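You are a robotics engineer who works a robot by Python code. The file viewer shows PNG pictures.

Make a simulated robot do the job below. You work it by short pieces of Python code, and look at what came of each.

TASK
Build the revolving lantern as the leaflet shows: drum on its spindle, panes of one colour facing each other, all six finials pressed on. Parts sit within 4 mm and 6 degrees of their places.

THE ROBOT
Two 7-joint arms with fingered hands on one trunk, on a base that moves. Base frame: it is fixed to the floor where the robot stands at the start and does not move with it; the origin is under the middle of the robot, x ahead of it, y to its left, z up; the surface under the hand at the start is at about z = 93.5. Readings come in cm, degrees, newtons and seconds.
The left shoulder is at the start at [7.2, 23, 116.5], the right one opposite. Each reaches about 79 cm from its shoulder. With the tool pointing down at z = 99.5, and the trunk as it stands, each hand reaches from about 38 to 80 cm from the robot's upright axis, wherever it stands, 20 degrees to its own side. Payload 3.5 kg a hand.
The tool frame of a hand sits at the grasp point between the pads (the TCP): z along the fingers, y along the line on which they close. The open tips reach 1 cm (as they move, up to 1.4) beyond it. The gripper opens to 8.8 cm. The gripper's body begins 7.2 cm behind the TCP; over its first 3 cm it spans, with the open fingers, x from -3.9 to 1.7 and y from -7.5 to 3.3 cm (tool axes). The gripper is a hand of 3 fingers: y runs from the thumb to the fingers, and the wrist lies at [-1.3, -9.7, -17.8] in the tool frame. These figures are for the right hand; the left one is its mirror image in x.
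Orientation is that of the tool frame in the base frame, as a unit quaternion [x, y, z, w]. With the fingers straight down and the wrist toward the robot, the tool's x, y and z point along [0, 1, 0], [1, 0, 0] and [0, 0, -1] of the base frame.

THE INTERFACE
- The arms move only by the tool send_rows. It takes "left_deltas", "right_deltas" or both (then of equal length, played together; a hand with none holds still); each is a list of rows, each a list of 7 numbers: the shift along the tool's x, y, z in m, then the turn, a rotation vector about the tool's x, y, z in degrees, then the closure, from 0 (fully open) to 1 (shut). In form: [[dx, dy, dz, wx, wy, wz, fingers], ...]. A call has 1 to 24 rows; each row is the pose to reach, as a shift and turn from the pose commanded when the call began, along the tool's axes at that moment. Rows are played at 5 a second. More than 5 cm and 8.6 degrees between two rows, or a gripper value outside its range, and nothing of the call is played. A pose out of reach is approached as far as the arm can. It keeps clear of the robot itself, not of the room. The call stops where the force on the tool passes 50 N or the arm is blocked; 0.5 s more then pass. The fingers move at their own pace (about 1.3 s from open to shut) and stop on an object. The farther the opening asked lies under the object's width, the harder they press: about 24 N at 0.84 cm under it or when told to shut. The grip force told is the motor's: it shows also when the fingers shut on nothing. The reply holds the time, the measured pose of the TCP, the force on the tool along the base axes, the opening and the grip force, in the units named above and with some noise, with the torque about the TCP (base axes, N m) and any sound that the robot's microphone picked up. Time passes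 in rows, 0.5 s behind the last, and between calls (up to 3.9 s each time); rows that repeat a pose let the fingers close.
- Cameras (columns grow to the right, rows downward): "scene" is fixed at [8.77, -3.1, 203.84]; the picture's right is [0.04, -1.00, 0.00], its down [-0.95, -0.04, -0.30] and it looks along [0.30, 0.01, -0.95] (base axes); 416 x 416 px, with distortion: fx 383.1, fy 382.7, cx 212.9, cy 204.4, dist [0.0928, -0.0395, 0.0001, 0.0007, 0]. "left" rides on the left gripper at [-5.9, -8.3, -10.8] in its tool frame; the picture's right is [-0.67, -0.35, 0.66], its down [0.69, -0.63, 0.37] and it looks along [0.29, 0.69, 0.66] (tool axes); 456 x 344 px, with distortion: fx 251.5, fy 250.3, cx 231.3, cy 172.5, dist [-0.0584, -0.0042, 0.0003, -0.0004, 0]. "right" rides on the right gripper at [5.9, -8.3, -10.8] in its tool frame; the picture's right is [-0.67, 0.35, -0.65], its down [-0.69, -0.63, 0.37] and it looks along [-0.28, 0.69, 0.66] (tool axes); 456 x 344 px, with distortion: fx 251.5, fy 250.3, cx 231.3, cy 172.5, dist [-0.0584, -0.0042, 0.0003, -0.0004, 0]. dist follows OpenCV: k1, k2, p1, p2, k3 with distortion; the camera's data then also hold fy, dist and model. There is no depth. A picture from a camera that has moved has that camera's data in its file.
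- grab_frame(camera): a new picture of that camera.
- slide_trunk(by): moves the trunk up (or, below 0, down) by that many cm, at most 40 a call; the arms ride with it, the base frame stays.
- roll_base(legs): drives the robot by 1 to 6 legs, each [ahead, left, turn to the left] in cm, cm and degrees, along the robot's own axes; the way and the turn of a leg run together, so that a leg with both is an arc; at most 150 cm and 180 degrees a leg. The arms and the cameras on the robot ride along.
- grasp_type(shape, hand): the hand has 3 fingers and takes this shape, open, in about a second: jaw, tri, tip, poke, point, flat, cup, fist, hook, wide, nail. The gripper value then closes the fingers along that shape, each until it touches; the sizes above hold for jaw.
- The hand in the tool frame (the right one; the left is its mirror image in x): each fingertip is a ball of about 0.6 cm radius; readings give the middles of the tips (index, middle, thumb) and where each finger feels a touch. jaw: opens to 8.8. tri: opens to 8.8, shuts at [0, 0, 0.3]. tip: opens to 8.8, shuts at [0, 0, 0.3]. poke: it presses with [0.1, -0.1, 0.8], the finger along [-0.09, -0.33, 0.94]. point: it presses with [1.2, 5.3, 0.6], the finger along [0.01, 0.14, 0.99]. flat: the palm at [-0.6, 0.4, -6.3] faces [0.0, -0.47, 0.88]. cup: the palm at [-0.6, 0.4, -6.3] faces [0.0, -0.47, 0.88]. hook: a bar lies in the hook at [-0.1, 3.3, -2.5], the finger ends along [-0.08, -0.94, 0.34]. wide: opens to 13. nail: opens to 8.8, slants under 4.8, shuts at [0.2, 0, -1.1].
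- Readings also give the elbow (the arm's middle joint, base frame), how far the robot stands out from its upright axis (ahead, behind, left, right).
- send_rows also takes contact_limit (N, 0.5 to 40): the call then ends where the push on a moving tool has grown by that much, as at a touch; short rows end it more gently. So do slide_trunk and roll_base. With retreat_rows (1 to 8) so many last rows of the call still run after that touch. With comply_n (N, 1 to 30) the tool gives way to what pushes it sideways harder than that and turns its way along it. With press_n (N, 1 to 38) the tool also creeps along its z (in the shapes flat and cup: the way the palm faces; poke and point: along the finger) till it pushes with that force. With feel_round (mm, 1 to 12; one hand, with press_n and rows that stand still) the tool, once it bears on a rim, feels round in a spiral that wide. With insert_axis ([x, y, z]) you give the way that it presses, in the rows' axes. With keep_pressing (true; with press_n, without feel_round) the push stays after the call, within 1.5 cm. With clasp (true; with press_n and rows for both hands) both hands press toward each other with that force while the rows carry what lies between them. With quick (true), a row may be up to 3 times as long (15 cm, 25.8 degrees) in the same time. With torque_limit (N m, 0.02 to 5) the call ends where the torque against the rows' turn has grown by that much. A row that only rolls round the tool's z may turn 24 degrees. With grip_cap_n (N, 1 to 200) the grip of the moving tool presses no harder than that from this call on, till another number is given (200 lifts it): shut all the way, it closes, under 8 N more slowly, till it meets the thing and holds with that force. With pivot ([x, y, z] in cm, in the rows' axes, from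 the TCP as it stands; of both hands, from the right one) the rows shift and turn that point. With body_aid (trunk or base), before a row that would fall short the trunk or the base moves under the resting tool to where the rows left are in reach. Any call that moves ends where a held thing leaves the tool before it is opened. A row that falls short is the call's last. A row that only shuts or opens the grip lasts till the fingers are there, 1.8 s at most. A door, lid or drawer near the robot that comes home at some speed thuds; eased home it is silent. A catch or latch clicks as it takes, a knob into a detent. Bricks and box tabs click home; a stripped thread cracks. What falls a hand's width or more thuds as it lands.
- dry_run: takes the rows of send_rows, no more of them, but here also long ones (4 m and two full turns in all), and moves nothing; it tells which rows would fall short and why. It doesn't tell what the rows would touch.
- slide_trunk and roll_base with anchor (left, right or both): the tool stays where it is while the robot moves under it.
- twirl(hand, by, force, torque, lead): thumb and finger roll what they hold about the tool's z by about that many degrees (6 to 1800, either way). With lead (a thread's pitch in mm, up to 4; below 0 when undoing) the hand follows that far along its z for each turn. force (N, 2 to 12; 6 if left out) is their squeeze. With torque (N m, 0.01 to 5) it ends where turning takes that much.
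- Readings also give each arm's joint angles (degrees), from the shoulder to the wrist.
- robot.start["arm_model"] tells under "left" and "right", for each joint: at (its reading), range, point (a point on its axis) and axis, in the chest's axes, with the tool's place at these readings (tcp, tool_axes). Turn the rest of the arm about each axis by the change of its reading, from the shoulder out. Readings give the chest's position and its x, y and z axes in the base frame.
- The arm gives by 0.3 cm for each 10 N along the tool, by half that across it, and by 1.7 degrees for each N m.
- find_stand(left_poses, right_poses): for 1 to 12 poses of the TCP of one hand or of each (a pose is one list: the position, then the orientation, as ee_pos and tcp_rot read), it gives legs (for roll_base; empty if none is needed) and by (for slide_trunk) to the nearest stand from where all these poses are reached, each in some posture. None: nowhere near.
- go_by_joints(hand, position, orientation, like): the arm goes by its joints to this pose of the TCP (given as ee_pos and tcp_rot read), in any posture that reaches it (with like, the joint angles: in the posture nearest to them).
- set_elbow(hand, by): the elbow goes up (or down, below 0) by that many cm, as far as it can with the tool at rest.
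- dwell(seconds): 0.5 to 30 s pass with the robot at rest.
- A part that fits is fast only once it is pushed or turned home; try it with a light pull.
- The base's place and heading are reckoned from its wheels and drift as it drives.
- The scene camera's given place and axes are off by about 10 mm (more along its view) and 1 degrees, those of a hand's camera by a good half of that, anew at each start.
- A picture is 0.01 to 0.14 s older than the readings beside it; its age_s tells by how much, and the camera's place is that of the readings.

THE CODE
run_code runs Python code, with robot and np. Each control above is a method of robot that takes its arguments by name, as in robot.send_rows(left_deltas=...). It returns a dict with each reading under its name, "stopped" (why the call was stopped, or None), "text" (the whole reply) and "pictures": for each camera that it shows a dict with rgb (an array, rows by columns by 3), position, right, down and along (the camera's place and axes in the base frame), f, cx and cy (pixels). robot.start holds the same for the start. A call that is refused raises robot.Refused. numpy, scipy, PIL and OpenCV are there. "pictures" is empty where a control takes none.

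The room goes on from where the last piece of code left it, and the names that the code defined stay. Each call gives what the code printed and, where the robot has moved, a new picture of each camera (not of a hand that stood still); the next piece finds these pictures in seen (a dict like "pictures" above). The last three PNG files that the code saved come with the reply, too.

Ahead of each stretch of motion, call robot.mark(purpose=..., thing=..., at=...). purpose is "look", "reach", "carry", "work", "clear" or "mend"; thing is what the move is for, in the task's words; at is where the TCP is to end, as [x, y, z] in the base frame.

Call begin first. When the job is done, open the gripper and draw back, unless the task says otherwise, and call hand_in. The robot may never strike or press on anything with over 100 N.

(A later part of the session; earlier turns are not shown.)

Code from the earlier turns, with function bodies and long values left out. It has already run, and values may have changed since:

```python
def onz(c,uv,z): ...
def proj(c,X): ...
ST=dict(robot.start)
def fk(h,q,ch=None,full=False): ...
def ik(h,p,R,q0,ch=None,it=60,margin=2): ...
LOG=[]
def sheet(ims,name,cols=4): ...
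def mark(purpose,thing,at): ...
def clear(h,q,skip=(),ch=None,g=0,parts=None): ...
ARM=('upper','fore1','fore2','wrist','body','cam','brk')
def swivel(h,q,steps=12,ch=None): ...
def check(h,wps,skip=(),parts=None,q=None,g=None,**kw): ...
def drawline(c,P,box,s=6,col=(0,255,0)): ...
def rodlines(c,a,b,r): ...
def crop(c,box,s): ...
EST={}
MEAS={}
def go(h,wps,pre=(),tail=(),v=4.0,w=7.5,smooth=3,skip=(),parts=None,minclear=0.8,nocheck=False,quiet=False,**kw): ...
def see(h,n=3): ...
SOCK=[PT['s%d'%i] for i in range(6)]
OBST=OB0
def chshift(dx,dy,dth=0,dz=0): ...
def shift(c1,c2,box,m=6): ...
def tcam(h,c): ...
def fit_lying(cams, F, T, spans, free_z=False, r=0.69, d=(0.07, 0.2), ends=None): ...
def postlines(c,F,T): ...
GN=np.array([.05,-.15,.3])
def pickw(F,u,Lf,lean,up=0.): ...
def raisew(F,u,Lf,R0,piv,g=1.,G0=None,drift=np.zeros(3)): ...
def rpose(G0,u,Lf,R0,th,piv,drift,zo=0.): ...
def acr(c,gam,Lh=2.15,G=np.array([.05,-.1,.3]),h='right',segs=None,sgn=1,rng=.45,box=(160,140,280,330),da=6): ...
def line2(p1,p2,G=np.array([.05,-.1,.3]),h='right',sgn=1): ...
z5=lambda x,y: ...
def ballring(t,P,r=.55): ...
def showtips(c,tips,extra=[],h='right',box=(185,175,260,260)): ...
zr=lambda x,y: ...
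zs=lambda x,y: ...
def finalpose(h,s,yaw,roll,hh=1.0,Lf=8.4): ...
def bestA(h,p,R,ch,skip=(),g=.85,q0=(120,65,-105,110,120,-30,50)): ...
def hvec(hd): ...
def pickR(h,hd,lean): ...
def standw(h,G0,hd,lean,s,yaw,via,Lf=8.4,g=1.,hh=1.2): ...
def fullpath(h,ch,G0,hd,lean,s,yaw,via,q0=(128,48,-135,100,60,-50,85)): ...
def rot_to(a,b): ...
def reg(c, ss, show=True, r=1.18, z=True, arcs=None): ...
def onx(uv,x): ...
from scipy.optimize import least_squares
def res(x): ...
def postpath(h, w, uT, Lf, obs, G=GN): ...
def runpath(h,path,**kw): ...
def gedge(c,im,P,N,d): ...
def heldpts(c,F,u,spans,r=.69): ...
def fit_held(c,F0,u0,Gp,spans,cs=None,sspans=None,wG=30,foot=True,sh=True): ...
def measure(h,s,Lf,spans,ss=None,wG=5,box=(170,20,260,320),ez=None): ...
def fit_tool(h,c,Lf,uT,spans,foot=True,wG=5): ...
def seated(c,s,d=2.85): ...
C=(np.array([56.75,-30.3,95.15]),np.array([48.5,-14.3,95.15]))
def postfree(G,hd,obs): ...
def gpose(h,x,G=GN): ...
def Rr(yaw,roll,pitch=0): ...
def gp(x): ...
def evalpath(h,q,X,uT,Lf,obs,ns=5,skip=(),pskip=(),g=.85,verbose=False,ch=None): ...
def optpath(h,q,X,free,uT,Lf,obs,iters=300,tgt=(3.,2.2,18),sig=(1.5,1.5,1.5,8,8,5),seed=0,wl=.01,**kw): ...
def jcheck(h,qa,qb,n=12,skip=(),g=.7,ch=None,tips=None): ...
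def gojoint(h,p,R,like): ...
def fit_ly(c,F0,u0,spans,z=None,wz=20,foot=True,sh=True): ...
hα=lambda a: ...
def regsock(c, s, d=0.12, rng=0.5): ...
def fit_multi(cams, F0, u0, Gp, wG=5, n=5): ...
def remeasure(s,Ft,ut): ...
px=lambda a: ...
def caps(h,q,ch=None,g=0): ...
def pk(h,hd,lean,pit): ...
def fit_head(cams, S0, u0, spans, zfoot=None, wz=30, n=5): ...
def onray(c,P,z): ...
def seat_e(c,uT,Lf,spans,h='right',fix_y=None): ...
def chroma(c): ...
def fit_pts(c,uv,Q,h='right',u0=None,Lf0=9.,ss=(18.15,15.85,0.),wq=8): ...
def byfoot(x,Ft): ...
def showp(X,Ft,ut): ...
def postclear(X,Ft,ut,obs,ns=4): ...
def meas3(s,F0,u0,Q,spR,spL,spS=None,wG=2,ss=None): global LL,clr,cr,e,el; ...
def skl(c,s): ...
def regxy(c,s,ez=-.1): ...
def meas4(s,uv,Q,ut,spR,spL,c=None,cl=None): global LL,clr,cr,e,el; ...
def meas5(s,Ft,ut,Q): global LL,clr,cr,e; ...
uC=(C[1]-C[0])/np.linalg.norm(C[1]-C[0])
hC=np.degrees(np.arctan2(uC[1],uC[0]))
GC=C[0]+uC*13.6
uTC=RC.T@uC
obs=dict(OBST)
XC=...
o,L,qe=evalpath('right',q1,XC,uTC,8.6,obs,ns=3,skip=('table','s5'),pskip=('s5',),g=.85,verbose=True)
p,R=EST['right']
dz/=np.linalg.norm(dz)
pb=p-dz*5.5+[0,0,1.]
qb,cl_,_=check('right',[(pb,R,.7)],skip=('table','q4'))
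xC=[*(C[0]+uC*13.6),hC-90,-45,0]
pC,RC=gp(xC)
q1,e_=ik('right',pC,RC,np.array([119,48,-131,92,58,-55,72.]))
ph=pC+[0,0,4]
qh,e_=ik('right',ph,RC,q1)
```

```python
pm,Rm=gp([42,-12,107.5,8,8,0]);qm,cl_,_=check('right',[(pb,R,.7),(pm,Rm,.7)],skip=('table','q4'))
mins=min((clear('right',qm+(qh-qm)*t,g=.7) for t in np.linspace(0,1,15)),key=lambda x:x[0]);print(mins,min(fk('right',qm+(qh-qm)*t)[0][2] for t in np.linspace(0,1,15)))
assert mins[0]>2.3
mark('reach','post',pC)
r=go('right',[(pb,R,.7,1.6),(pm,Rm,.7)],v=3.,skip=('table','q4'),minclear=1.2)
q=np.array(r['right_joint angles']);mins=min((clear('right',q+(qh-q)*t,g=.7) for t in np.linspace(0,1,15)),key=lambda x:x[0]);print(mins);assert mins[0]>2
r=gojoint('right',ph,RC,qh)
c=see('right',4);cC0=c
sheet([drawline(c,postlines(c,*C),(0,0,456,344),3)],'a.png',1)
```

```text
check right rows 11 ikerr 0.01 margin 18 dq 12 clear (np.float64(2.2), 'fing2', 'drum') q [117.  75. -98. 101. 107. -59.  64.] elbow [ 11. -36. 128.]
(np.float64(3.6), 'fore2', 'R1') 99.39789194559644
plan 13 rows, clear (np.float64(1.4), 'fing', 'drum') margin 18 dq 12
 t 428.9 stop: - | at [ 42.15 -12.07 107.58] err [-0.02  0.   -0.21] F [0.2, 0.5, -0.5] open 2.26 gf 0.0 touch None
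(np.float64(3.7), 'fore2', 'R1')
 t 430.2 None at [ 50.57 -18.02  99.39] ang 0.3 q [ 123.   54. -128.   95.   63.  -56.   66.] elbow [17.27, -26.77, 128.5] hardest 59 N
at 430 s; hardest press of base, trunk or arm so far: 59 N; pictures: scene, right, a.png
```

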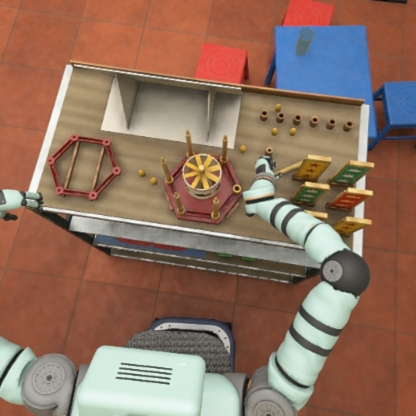

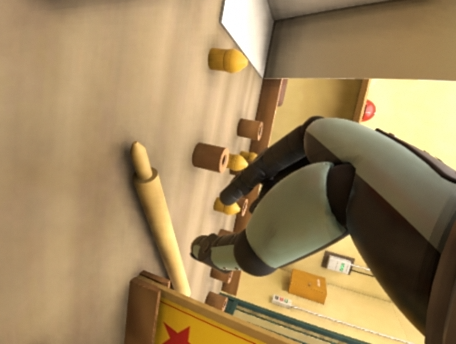

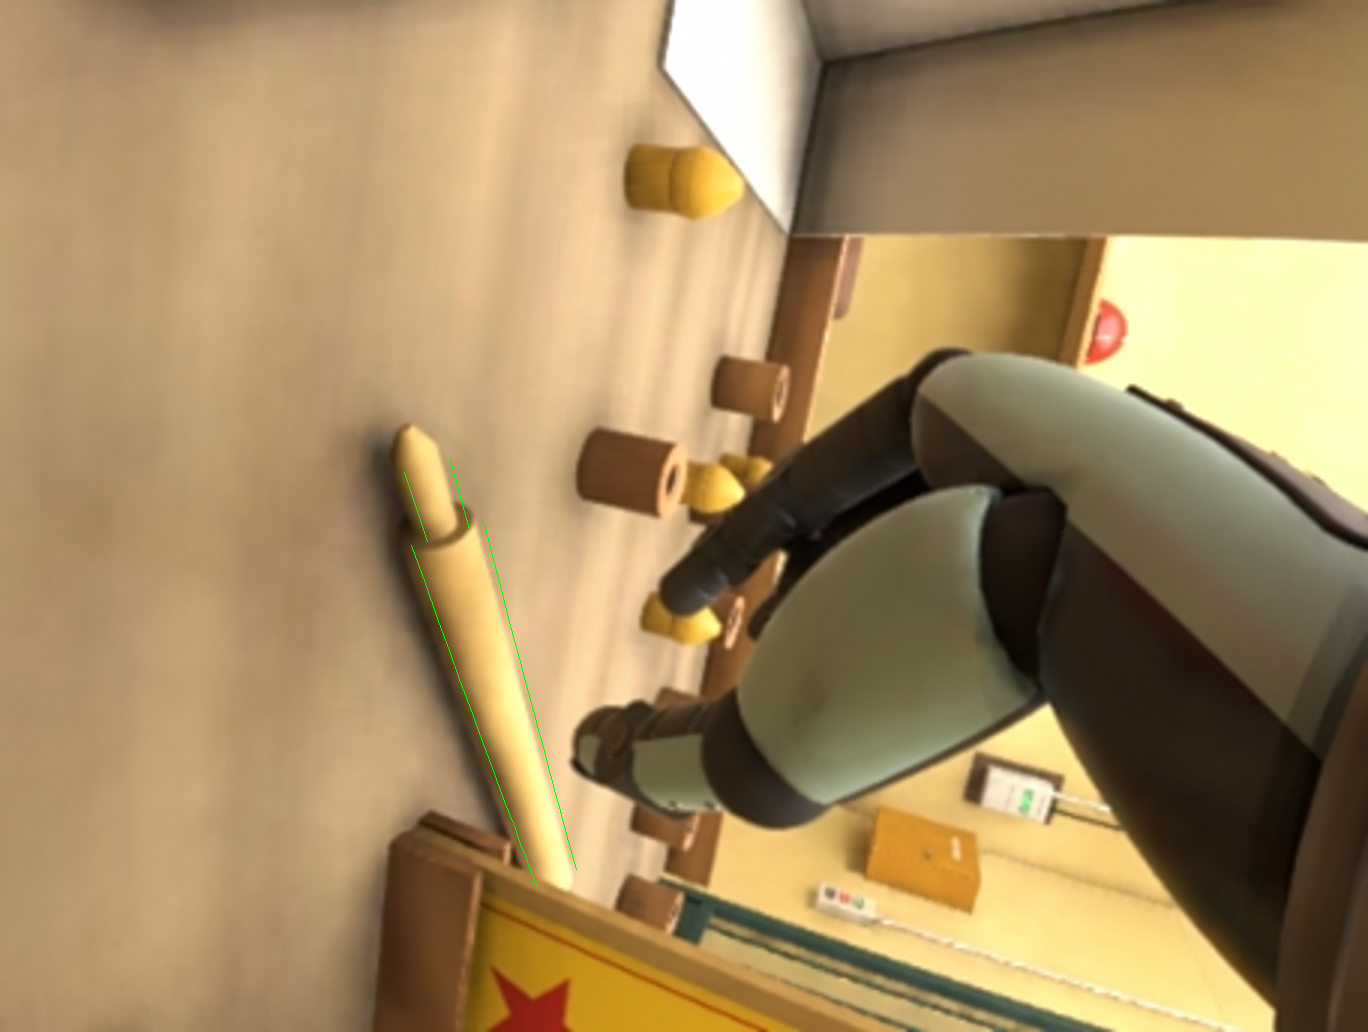

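```python
P=onz(c,np.array([[438,525],[553,880]])/3-1/3,95.03);uC=(P[0]-P[1])/np.linalg.norm(P[0]-P[1]);SC=P[0];FC=SC-uC*15.85;hC=np.degrees(np.arctan2(uC[1],uC[0]));print(P,hC,np.linalg.norm(P[0]-P[1]))
GC=FC+uC*13.5;pC,RC=gp([*GC,hC-90,-45,0]);print(pC)
r=go('right',[(pC+[0,0,1.6],RC,.7,1.2),(pC+[0,0,.5],RC,.7,.45),(pC-[0,0,.7],RC,.7,.2)],smooth=1,skip=('table',),minclear=1.,contact_limit=1.5)
zc=MEAS['right'][0][2];p=np.r_[MEAS['right'][0][:2],zc];EST['right']=MEAS['right'];print(zc)
assert r['stopped'] and abs(zc-95.25)<.3
p1=np.r_[pC[:2],zc+.22]
r=go('right',[(p1,RC,.74)],tail=(.8,.88,1.,1.,1.),v=.3,smooth=1,nocheck=True,grip_cap_n=3.5)
c1=see('right',3);sheet([crop(c1,(130,20,290,320),3)],'a.png',1)
```

```text
[[ 49.36 -16.09  95.03]
 [ 56.74 -30.45  95.03]] 117.19186728528348 16.151667908279222
[ 50.48 -17.95  95.28]
plan 11 rows, clear (np.float64(1.8), 'fore2', 'R1') margin 19 dq 2
 t 433.1 stop: stopped in row 9 (right hand): the force on the tool changed by as much as  | at [ 50.58 -17.85  95.19] err [0.1  0.1  0.62] F [0.1, -0.3, 0.6] open 2.89 gf 0.0 touch [None, None, [0.33, -2.26, 1.01]]
95.1936927494855
 t 436.2 stop: - | at [ 50.43 -18.08  95.52] err [-0.05 -0.13  0.11] F [0.6, 0.1, 0.3] open 0.71 gf 2.9 touch [[0.08, 0.64, 0.41], None, [0.03, -0.68, 0.39]]
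at 436 s; hardest press of base, trunk or arm so far: 59 N; pictures: scene, right, a.png
```

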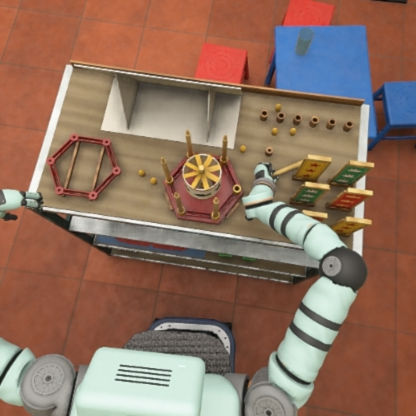

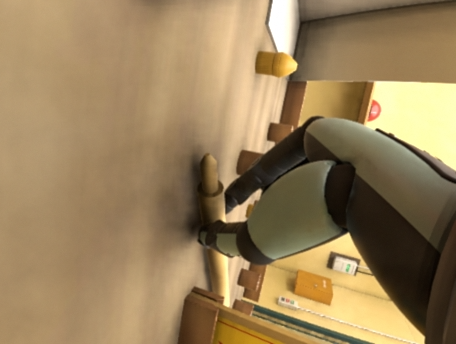

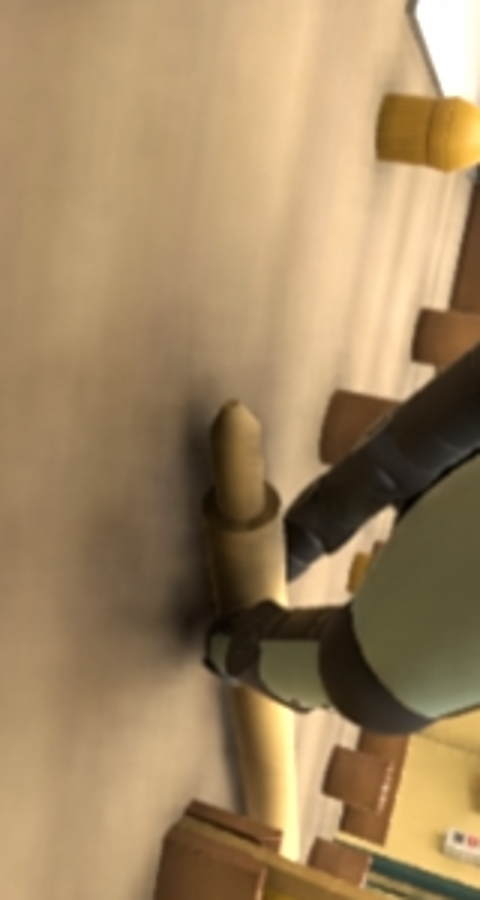

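```python
p,R=EST['right'];R=RC;p=p-[0,0,.05]
mark('carry','post',p+uC*4.7)
r=go('right',[(p+uC*4.7,R,1.)],v=.6,smooth=2,skip=('table',),minclear=.2,contact_limit=3)
c2=see('right',3)
if not r['stopped']:
    mark('reach','post',p)
    r=go('right',[(p+uC*4.7+[0,0,.1],R,.72),(p+[0,0,.25]-uC*.3,Rr(hC-90,-47),.7)],pre=(.85,.72,.72),v=1.1,smooth=2,skip=('table',),minclear=.2)
c3=see('right',4)
sheet([crop(c2,(130,20,290,320),3),crop(c3,(130,20,290,320),3)],'a.png',2)
```

```text
plan 9 rows, clear (np.float64(0.4), 'body', 's5') margin 23 dq 1
 t 439.0 stop: stopped in row 9 (right hand): the force on the tool changed by as much as  | at [ 48.37 -14.04  95.61] err [ 0.05 -0.22  0.21] F [-0.5, -1.0, 3.5] open 0.78 gf 3.5 touch [[0.09, 0.7, 0.39], None, [0.14, -0.68, 0.4]]
at 439 s; hardest press of base, trunk or arm so far: 59 N; pictures: scene, right, a.png
```

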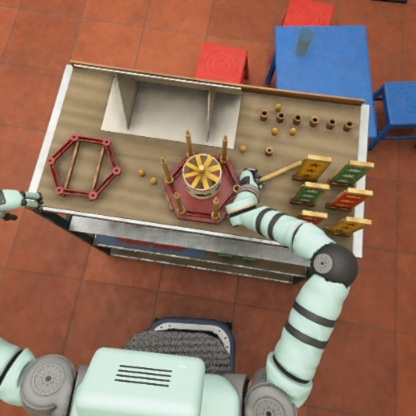

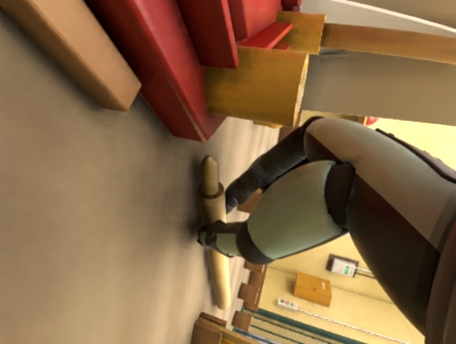

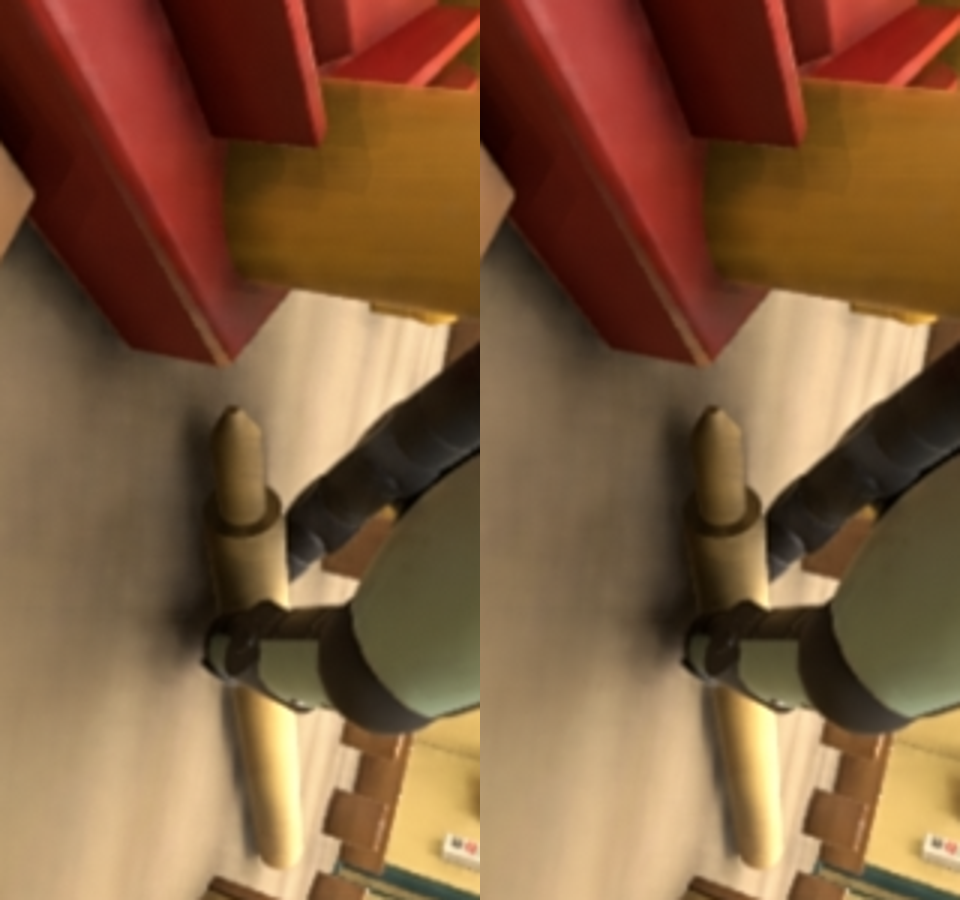

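```python
pS=MEAS['right'][0].copy();slid=(pS-pC)@uC;print(slid)
FC=FC+uC*slid;LfC=8.7;GC=FC+uC*LfC;pC2,RC2=gp([*GC,hC-90,-46,0]);print(pC2)
p,R=EST['right'];mark('reach','post',pC2)
r=go('right',[(p+[0,0,.15]-uC*.5,R,.72,.5),(np.r_[pC2[:2],zc+.45],RC2,.7)],pre=(.85,.74,.72),v=1.1,smooth=2,skip=('table',),minclear=.2)
p,R=EST['right']
r=go('right',[(p-[0,0,1.],RC2,.7)],v=.2,smooth=1,nocheck=True,contact_limit=1.5)
c3=see('right',4);zc=MEAS['right'][0][2];print(zc)
sheet([drawline(c3,postlines(c3,FC,FC+uC*18.1),(130,20,290,320),3)],'a.png',1)
```

```text
4.446240045806068
[ 50.64 -18.26  95.27]
plan 9 rows, clear (np.float64(0.6), 'body', 's5') margin 23 dq 1
 t 442.2 stop: - | at [ 50.56 -18.31  95.5 ] err [-0.09 -0.05 -0.15] F [0.2, -0.1, 0.0] open 2.28 gf 0.1 touch None
 t 443.3 stop: stopped in row 3 (right hand): the force on the tool changed by as much as  | at [ 50.73 -18.32  95.37] err [ 0.12 -0.04  0.78] F [-0.3, 0.9, -0.5] open 2.43 gf 0.0 touch None
95.37157134371526
at 443 s; hardest press of base, trunk or arm so far: 59 N; pictures: scene, right, a.png
```

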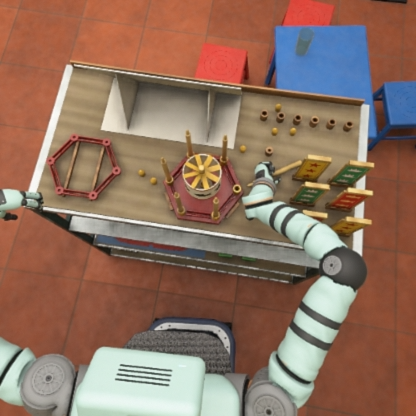

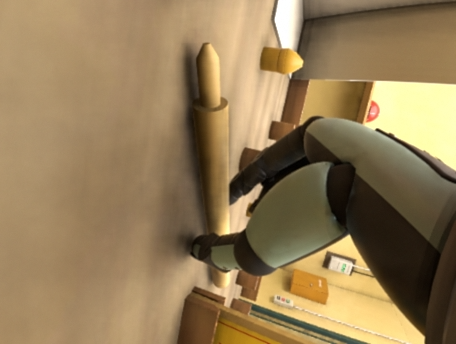

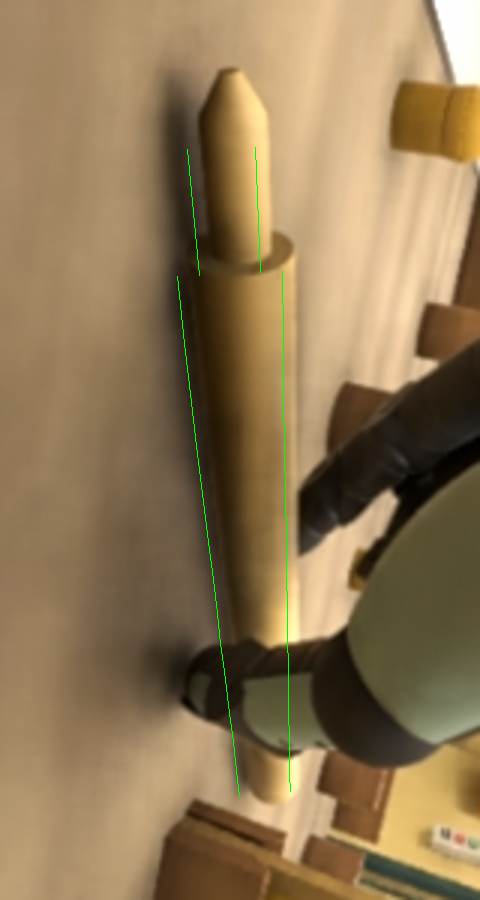

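```python
p,R=EST['right'];R=RC2;p1=p+[0,0,.17]
r=go('right',[(p1,R,.74)],tail=(.8,.88,1.,1.,1.,1.),v=.25,smooth=1,nocheck=True,grip_cap_n=3.2)
print(r['right_fingertips'],r.get('right_mean force'))
r=go('right',[(p1-[0,0,.27],R,1.)],tail=(1.,1.),v=.15,smooth=1,nocheck=True)
c2=see('right',4);print(MEAS['right'][0],r['right_fingertips'],r.get('right_mean force'))
t=tcam('right',c2);f=np.array(r['right_fingertips']);fm=(f[0]+f[2])/2;uTC=R.T@uC
sheet([drawline(t,rodlines(t,fm-uTC*8.7,fm+uTC*7.1,.69),(150,20,280,320),4)],'a.png',1)
```

```text
t 445.5 stop: - | at [ 50.73 -18.28  95.3 ] err [-0.03  0.02 -0.3 ] F [0.1, 0.3, 0.1] open 1.44 gf 3.3 touch [[0.02, 0.73, 0.45], None, [0.11, -0.7, 0.31]]
[[0.0, 1.11, 0.26], [-0.75, -0.31, -4.41], [0.03, -1.19, 0.17]] [0.08, 0.14, 0.12]
 t 446.7 stop: - | at [ 50.73 -18.32  95.26] err [-0.03 -0.02 -0.06] F [0.5, 0.7, 0.6] open 1.51 gf 3.0 touch [[0.05, 0.71, 0.28], None, [0.17, -0.72, 0.33]]
[ 50.73 -18.32  95.26] [[0.12, 1.12, 0.22], [-0.64, -0.32, -4.53], [0.03, -1.19, 0.17]] [0.39, 0.07, 0.82]
at 447 s; hardest press of base, trunk or arm so far: 59 N; pictures: scene, right, a.png
```

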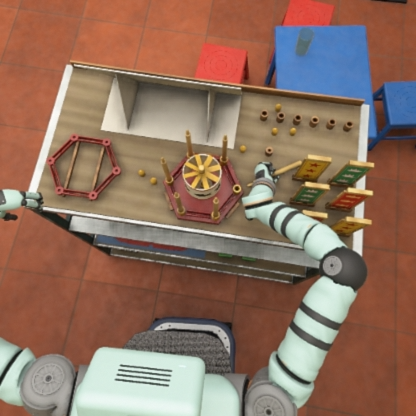

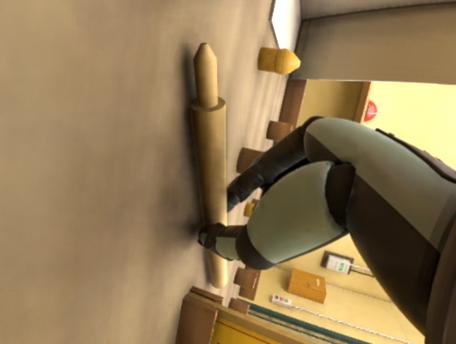

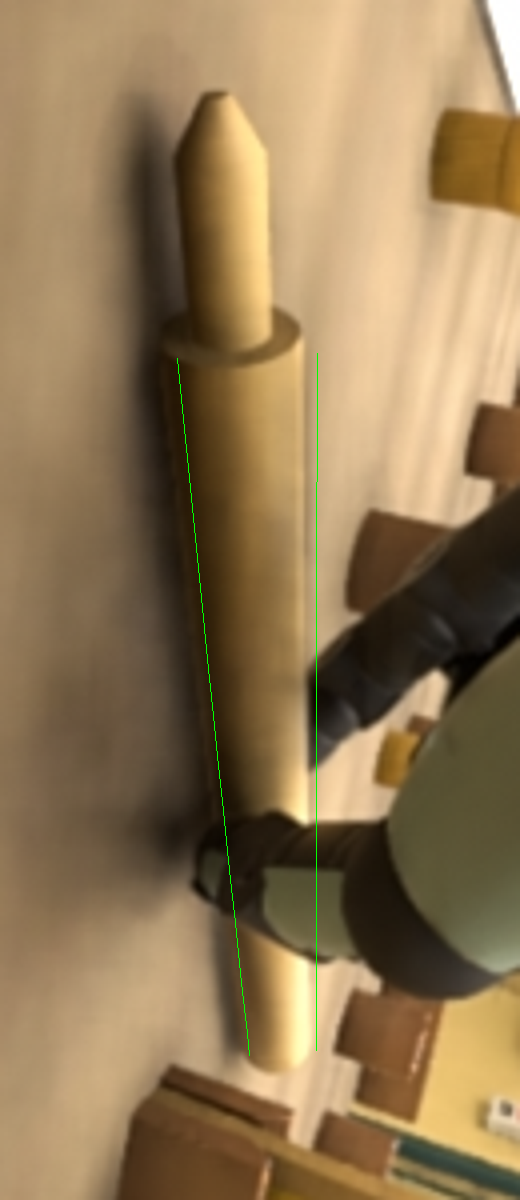

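```python
p,R=EST['right'];R=RC2;p1=p+[0,0,.27]
r=go('right',[(p+[0,0,.15],R,.8),(p1,R,.8)],tail=(.8,.88,1.,1.,1.,1.),v=.15,smooth=1,nocheck=True,grip_cap_n=3.2)
print(r['right_fingertips'],r.get('right_mean force'))
r=go('right',[(p1-[0,0,.33],R,1.)],tail=(1.,1.),v=.15,smooth=1,nocheck=True)
c2=see('right',4);print(MEAS['right'][0],r['right_fingertips'],r.get('right_mean force'))
t=tcam('right',c2);f=np.array(r['right_fingertips']);fm=(f[0]+f[2])/2
sheet([drawline(t,rodlines(t,fm-uTC*8.7,fm+uTC*7.1,.69),(150,20,280,320),4)],'a.png',1)
```

```text
t 448.6 stop: - | at [ 50.64 -18.32  95.64] err [-0.11 -0.01  0.06] F [-0.6, 0.4, 2.1] open 0.76 gf 3.0 touch [[0.16, 0.65, 0.53], None, [0.1, -0.68, 0.39]]
[[0.03, 0.97, 0.44], [-0.7, -0.3, -4.43], [0.04, -1.12, 0.31]] [-0.2, 0.04, 0.49]
 t 449.7 stop: - | at [ 50.6  -18.23  95.31] err [-0.15  0.08  0.07] F [-0.6, -0.2, 4.4] open 0.72 gf 3.2 touch [[0.07, 0.62, 0.36], None, [0.14, -0.65, 0.37]]
[ 50.6  -18.23  95.31] [[0.03, 0.97, 0.44], [-0.7, -0.3, -4.43], [-0.09, -1.15, 0.3]] [-1.21, 0.29, 4.16]
at 450 s; hardest press of base, trunk or arm so far: 59 N; pictures: scene, right, a.png
```

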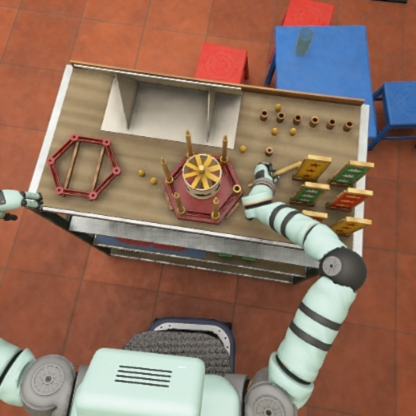

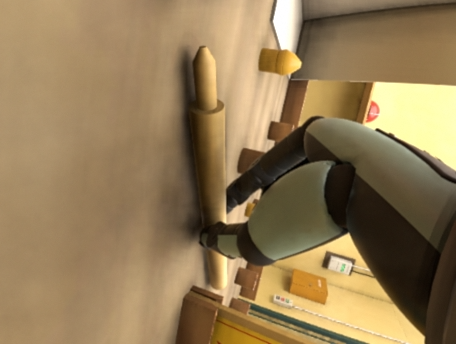

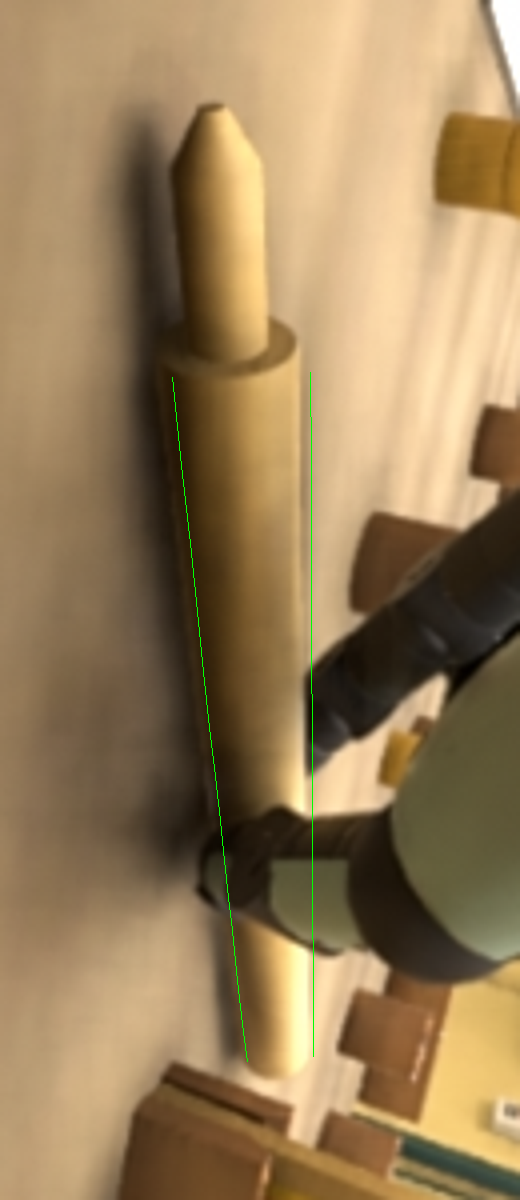

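```python
p,R=EST['right'];R=RC2
r=go('right',[(p-[0,0,.13],R,1.)],tail=(1.,1.,1.),v=.13,smooth=1,nocheck=True)
c3=see('right',4);print(MEAS['right'][0],r['right_fingertips'],r.get('right_mean force'))
print('post',shift(c2,c3,(190,95,232,130)),'foot',shift(c2,c3,(205,262,235,292)),'thumb',shift(c2,c3,(197,222,245,255)),'index',shift(c2,c3,(228,178,260,205)))
sheet([crop(x,(180,170,260,270),7) for x in(c2,c3)],'a.png',2)
```

```text
t 450.6 stop: - | at [ 50.6  -18.13  95.27] err [-0.1   0.14  0.13] F [0.0, 0.1, 4.0] open 0.65 gf 3.2 touch [[0.07, 0.84, 0.48], None, [-0.05, -0.82, 0.34]]
[ 50.6  -18.13  95.27] [[0.03, 0.97, 0.44], [-0.7, -0.3, -4.43], [-0.01, -1.18, 0.33]] [-1.14, -1.17, 4.49]
post (array([3.25, 1.38]), 1.0) foot (array([1.38, 0.75]), 0.99) thumb (array([-1.5 , -1.12]), 0.94) index (array([ 0.62, -0.38]), 0.98)
at 451 s; hardest press of base, trunk or arm so far: 59 N; pictures: scene, a.png
```

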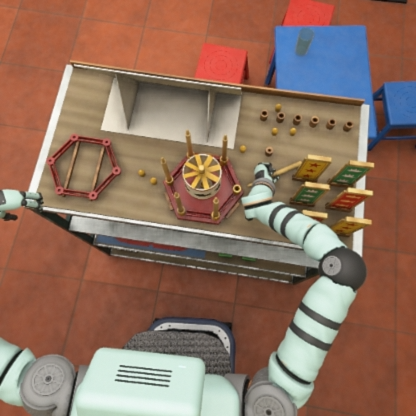

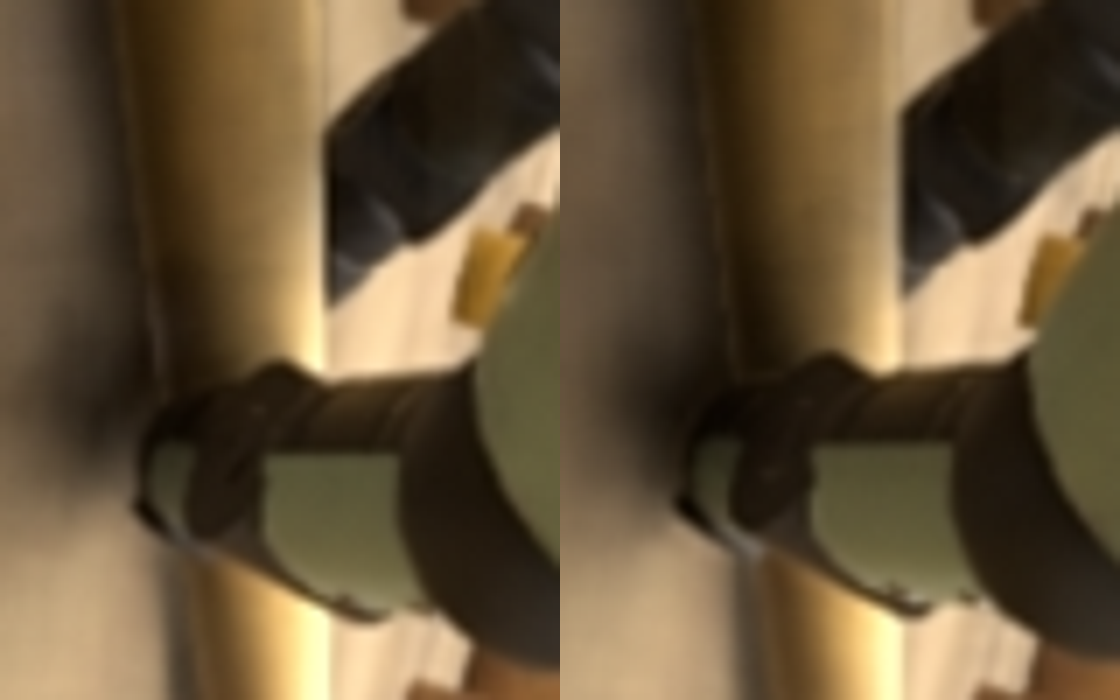

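```python
p,R=EST['right'];R=RC2
r=go('right',[(p+[0,0,.07],R,1.)],tail=(1.,)*11,v=.1,smooth=1,nocheck=True,grip_cap_n=9)
c4=see('right',4);print(MEAS['right'][0],r['right_fingertips'],r.get('right_mean force'))
print('post',shift(c3,c4,(190,95,232,130)),'foot',shift(c3,c4,(205,262,235,292)),'thumb',shift(c3,c4,(197,222,245,255)),'index',shift(c3,c4,(228,178,260,205)))
sheet([crop(x,(180,170,260,270),7) for x in(c3,c4)],'a.png',2)
```

```text
t 453.1 stop: - | at [ 50.61 -18.16  95.29] err [-0.06  0.07  0.03] F [-1.1, -1.2, 2.6] open 0.81 gf 9.3 touch [[0.08, 0.87, 0.33], None, [0.13, -0.67, 0.33]]
[ 50.61 -18.16  95.29] [[0.07, 0.96, 0.24], [-0.73, -0.22, -4.87], [-0.01, -1.08, 0.26]] [-0.17, -0.72, 3.42]
post (array([ 1.  , -2.88]), 1.0) foot (array([-0.12, -0.12]), 1.0) thumb (array([ 0.62, -1.25]), 0.97) index (array([-0.25, -0.5 ]), 0.97)
at 453 s; hardest press of base, trunk or arm so far: 59 N; pictures: scene, a.png
```

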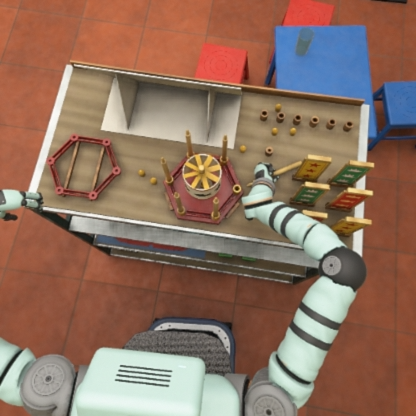

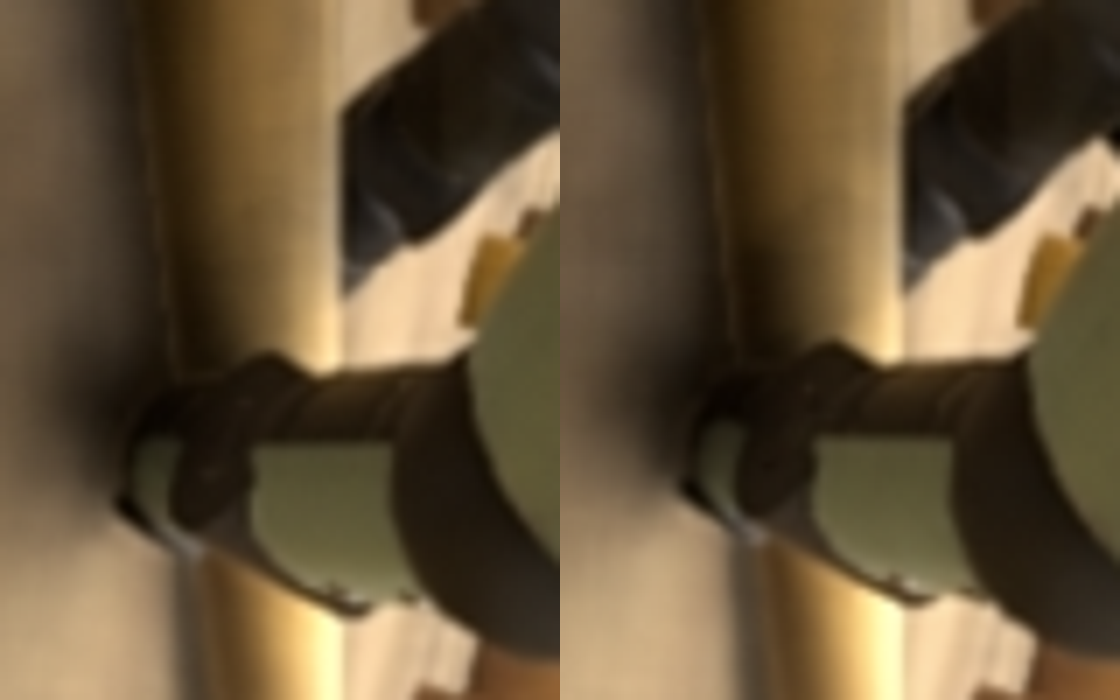

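```python
p,R=EST['right'];R=RC2;G=p+R@GN;mark('carry','post',SOCK[5]+[0,0,10])
XC=[[*G,hC-90,-46,0],[*(G+[0,0,.7]),hC-90,-46,0],[50.1,-17.3,98,27,-45,0],[48,-13.6,103,26,-21,0],[44.6,-11,107.3,5,13,0],[43.8,-8.5,108.9,-13,38,0],[43.95,-6.8,108.9,-18,44,0]]
q=np.array(ST['right_joint angles']);o,L,qe=evalpath('right',q,XC,uTC,8.7,obs,ns=3,skip=('table','s5'),pskip=('s5',),g=.85);print(o[:,0],o[:,1].round(1),o.min(0),o.max(0),L)
r=go('right',[gp(XC[1])+(1.,.15),gp(XC[2])+(1.,.45)],smooth=2,nocheck=True)
c5=see('right',3);print(r['right_fingertips'])
sheet([crop(c4,(150,20,280,320),4),crop(c5,(150,20,280,320),4)],'a.png',2)
```

```text
[1.5 1.6 1.6 2.1 2.7 3.2 4.2 5.4 5.5 5.1 5.7 5.5 5.2 4.4 3.8 3.9 4.1 4. ] [0.6 0.8 1.1 1.1 1.2 1.7 2.5 2.4 2.8 3.  4.8 5.2 5.2 4.  3.6 3.5 3.6 3.9] [ 1.5   0.6  23.99  0.    0.61] [ 5.7   5.19 32.49  0.01  7.55] 51.34049626352167
 t 455.8 stop: - | at [ 50.3  -17.27  98.18] err [ 0.14 -0.19 -0.07] F [-0.1, 0.0, -0.9] open 0.63 gf 4.4 touch [[0.04, 0.7, 0.42], None, [-0.06, -0.72, 0.32]]
[[-0.03, 1.13, 0.39], [-0.69, -0.26, -4.59], [-0.01, -1.08, 0.26]]
at 456 s; hardest press of base, trunk or arm so far: 59 N; pictures: scene, right, a.png
```

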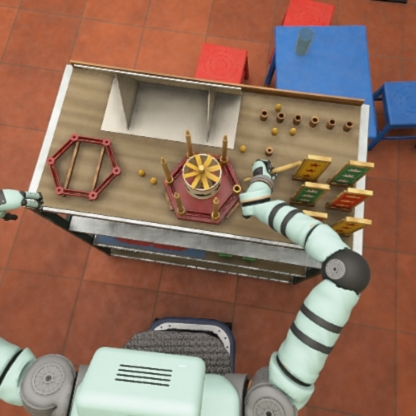

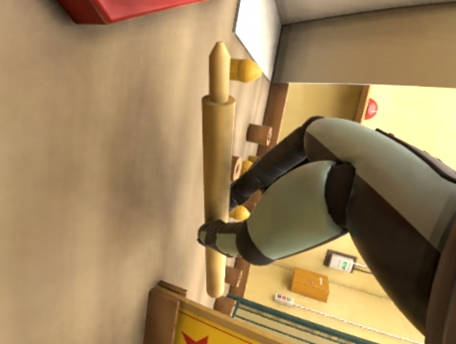

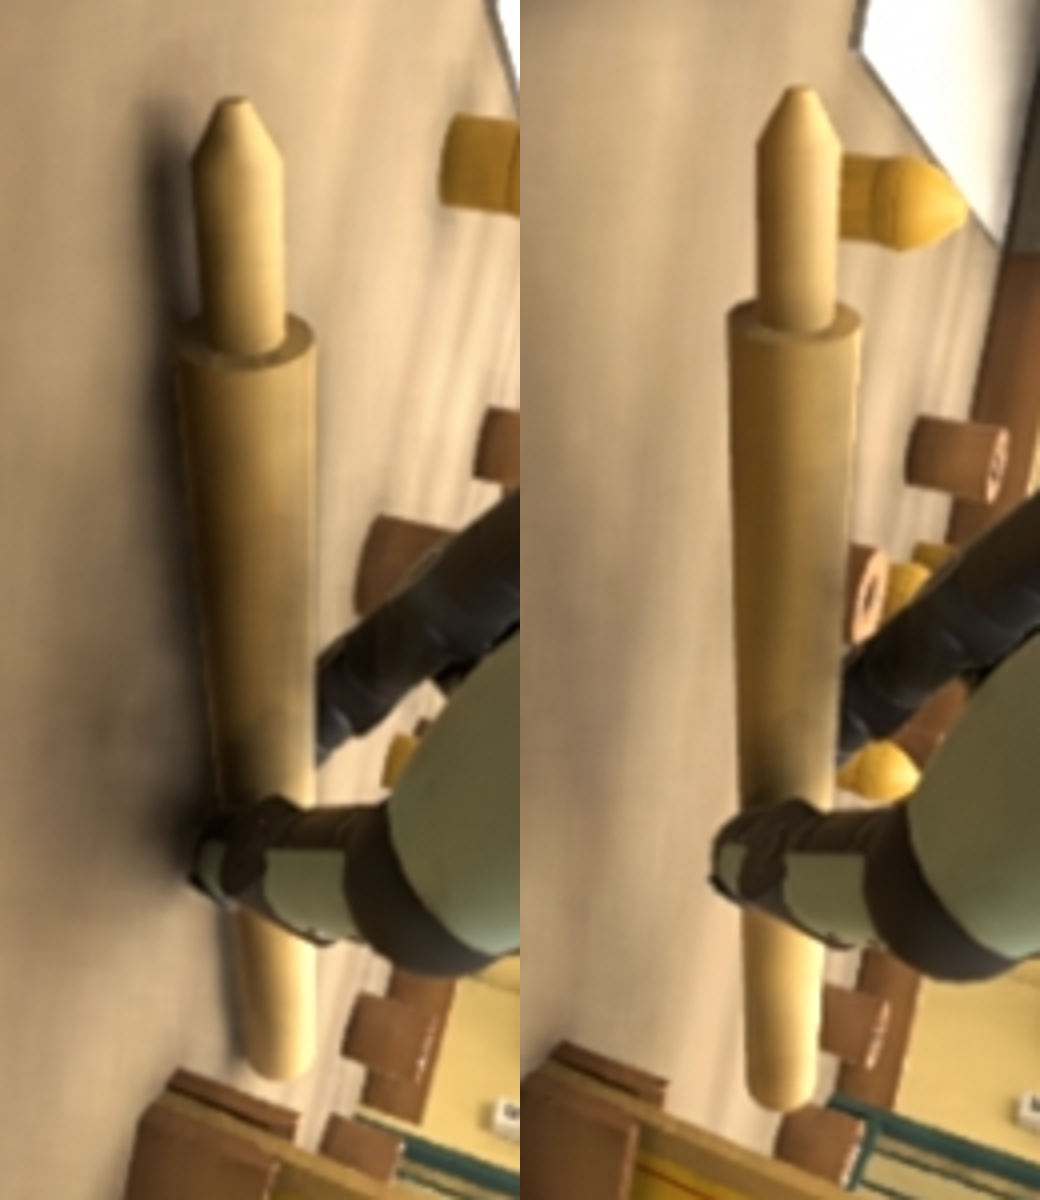

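```python
r=go('right',[gp(x)+(1.,) for x in XC[3:4]],v=.6,w=2.,smooth=3,nocheck=True)
c6=see('right',3);print(r['right_fingertips'])
sheet([crop(c5,(150,20,280,320),4),crop(c6,(150,20,280,320),4)],'a.png',2)
```

```text
t 459.2 stop: - | at [ 48.11 -13.57 103.1 ] err [ 0.01 -0.09 -0.19] F [1.0, 0.1, -0.1] open 0.84 gf 3.5 touch [[0.0, 0.66, 0.3], None, [0.01, -0.72, 0.35]]
[[-0.03, 0.93, 0.45], [-0.69, -0.26, -4.59], [0.07, -1.21, 0.29]]
at 459 s; hardest press of base, trunk or arm so far: 59 N; pictures: scene, right, a.png
```

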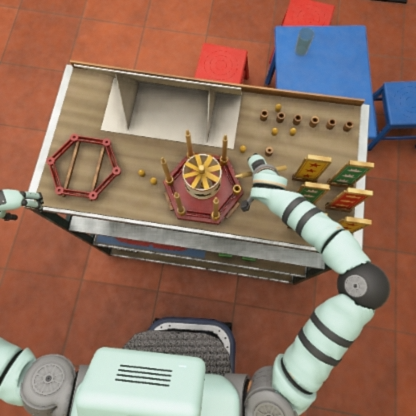

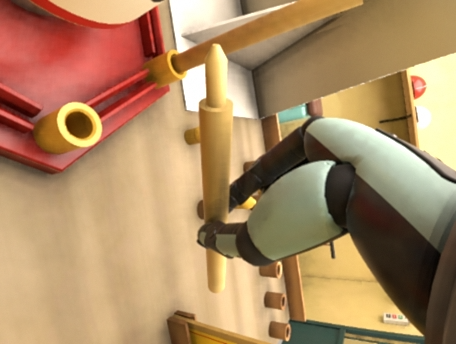

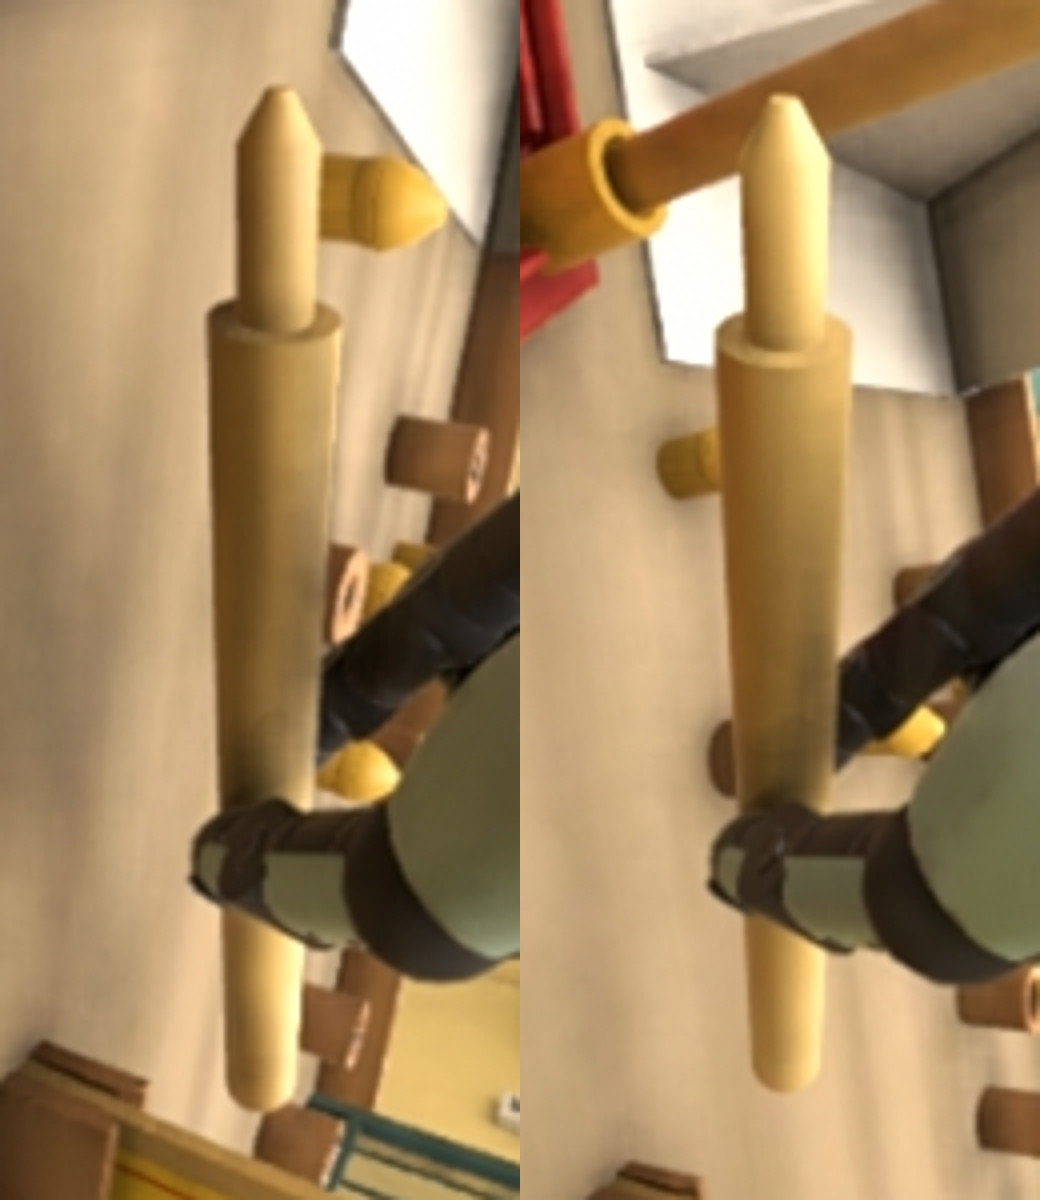

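```python
uv=np.array([[263,101],[264,339],[265,1072]])/4+[150,20]-.375
Q=np.array([.02,-.08,.34]);Ft,ut=fit_pts(c6,uv,Q,u0=uTC,Lf0=8.7,wq=5)
s=least_squares(lambda a:(Rr(-18,a[0],a[1])@ut)[:2],[40,0]);rv,pv=s.x;print(s.x)
XC2=[XC[3],XC[4],byfoot([43.7,-9.,100.1,-13,rv-4,pv],Ft),byfoot([44.0,-6.8,100.,-18,rv,pv],Ft)]
q=np.array(ST['right_joint angles']);o,L,qe=evalpath('right',q,XC2,ut,8.7,obs,ns=3,skip=('table','s5'),pskip=('s5',),g=.85);print(o.min(0),o.max(0),L);assert o[:,0].min()>2 and o[:,1].min()>2
r=go('right',[gp(x)+(1.,) for x in XC2[1:]],v=.6,w=2.,smooth=3,nocheck=True)
c7=see('right',4);cl=see('left',6);print(r['right_fingertips'],proj(cl,[SOCK[5]]))
sheet([crop(c7,(150,20,280,320),4),crop(cl,(170,0,280,100),8)],'a.png',2)
```

```text
F [-5.86 -0.5   6.65] u [ 0.69  0.06 -0.73] Lf 8.64 res [ 0.1 -0.2 -0.2  0.3  0.1  0.1 -0.1 -0.4 -0.2  0. ]
[43.3   3.29]
[ 3.3   2.95 28.47  0.    1.19] [ 5.7   5.15 33.46  0.01  7.82] 35.63854077419847
 t 468.3 stop: - | at [ 43.71  -7.22 108.78] err [-0.2  -0.14 -0.1 ] F [0.2, -0.1, -1.0] open 0.85 gf 4.0 touch [[-0.02, 0.7, 0.31], None, [-0.03, -0.75, 0.26]]
[[0.0, 1.06, 0.39], [-0.69, -0.26, -4.59], [-0.05, -1.06, 0.19]] [[243.3   68.68]]
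at 468 s; hardest press of base, trunk or arm so far: 59 N; pictures: scene, right, a.png
```

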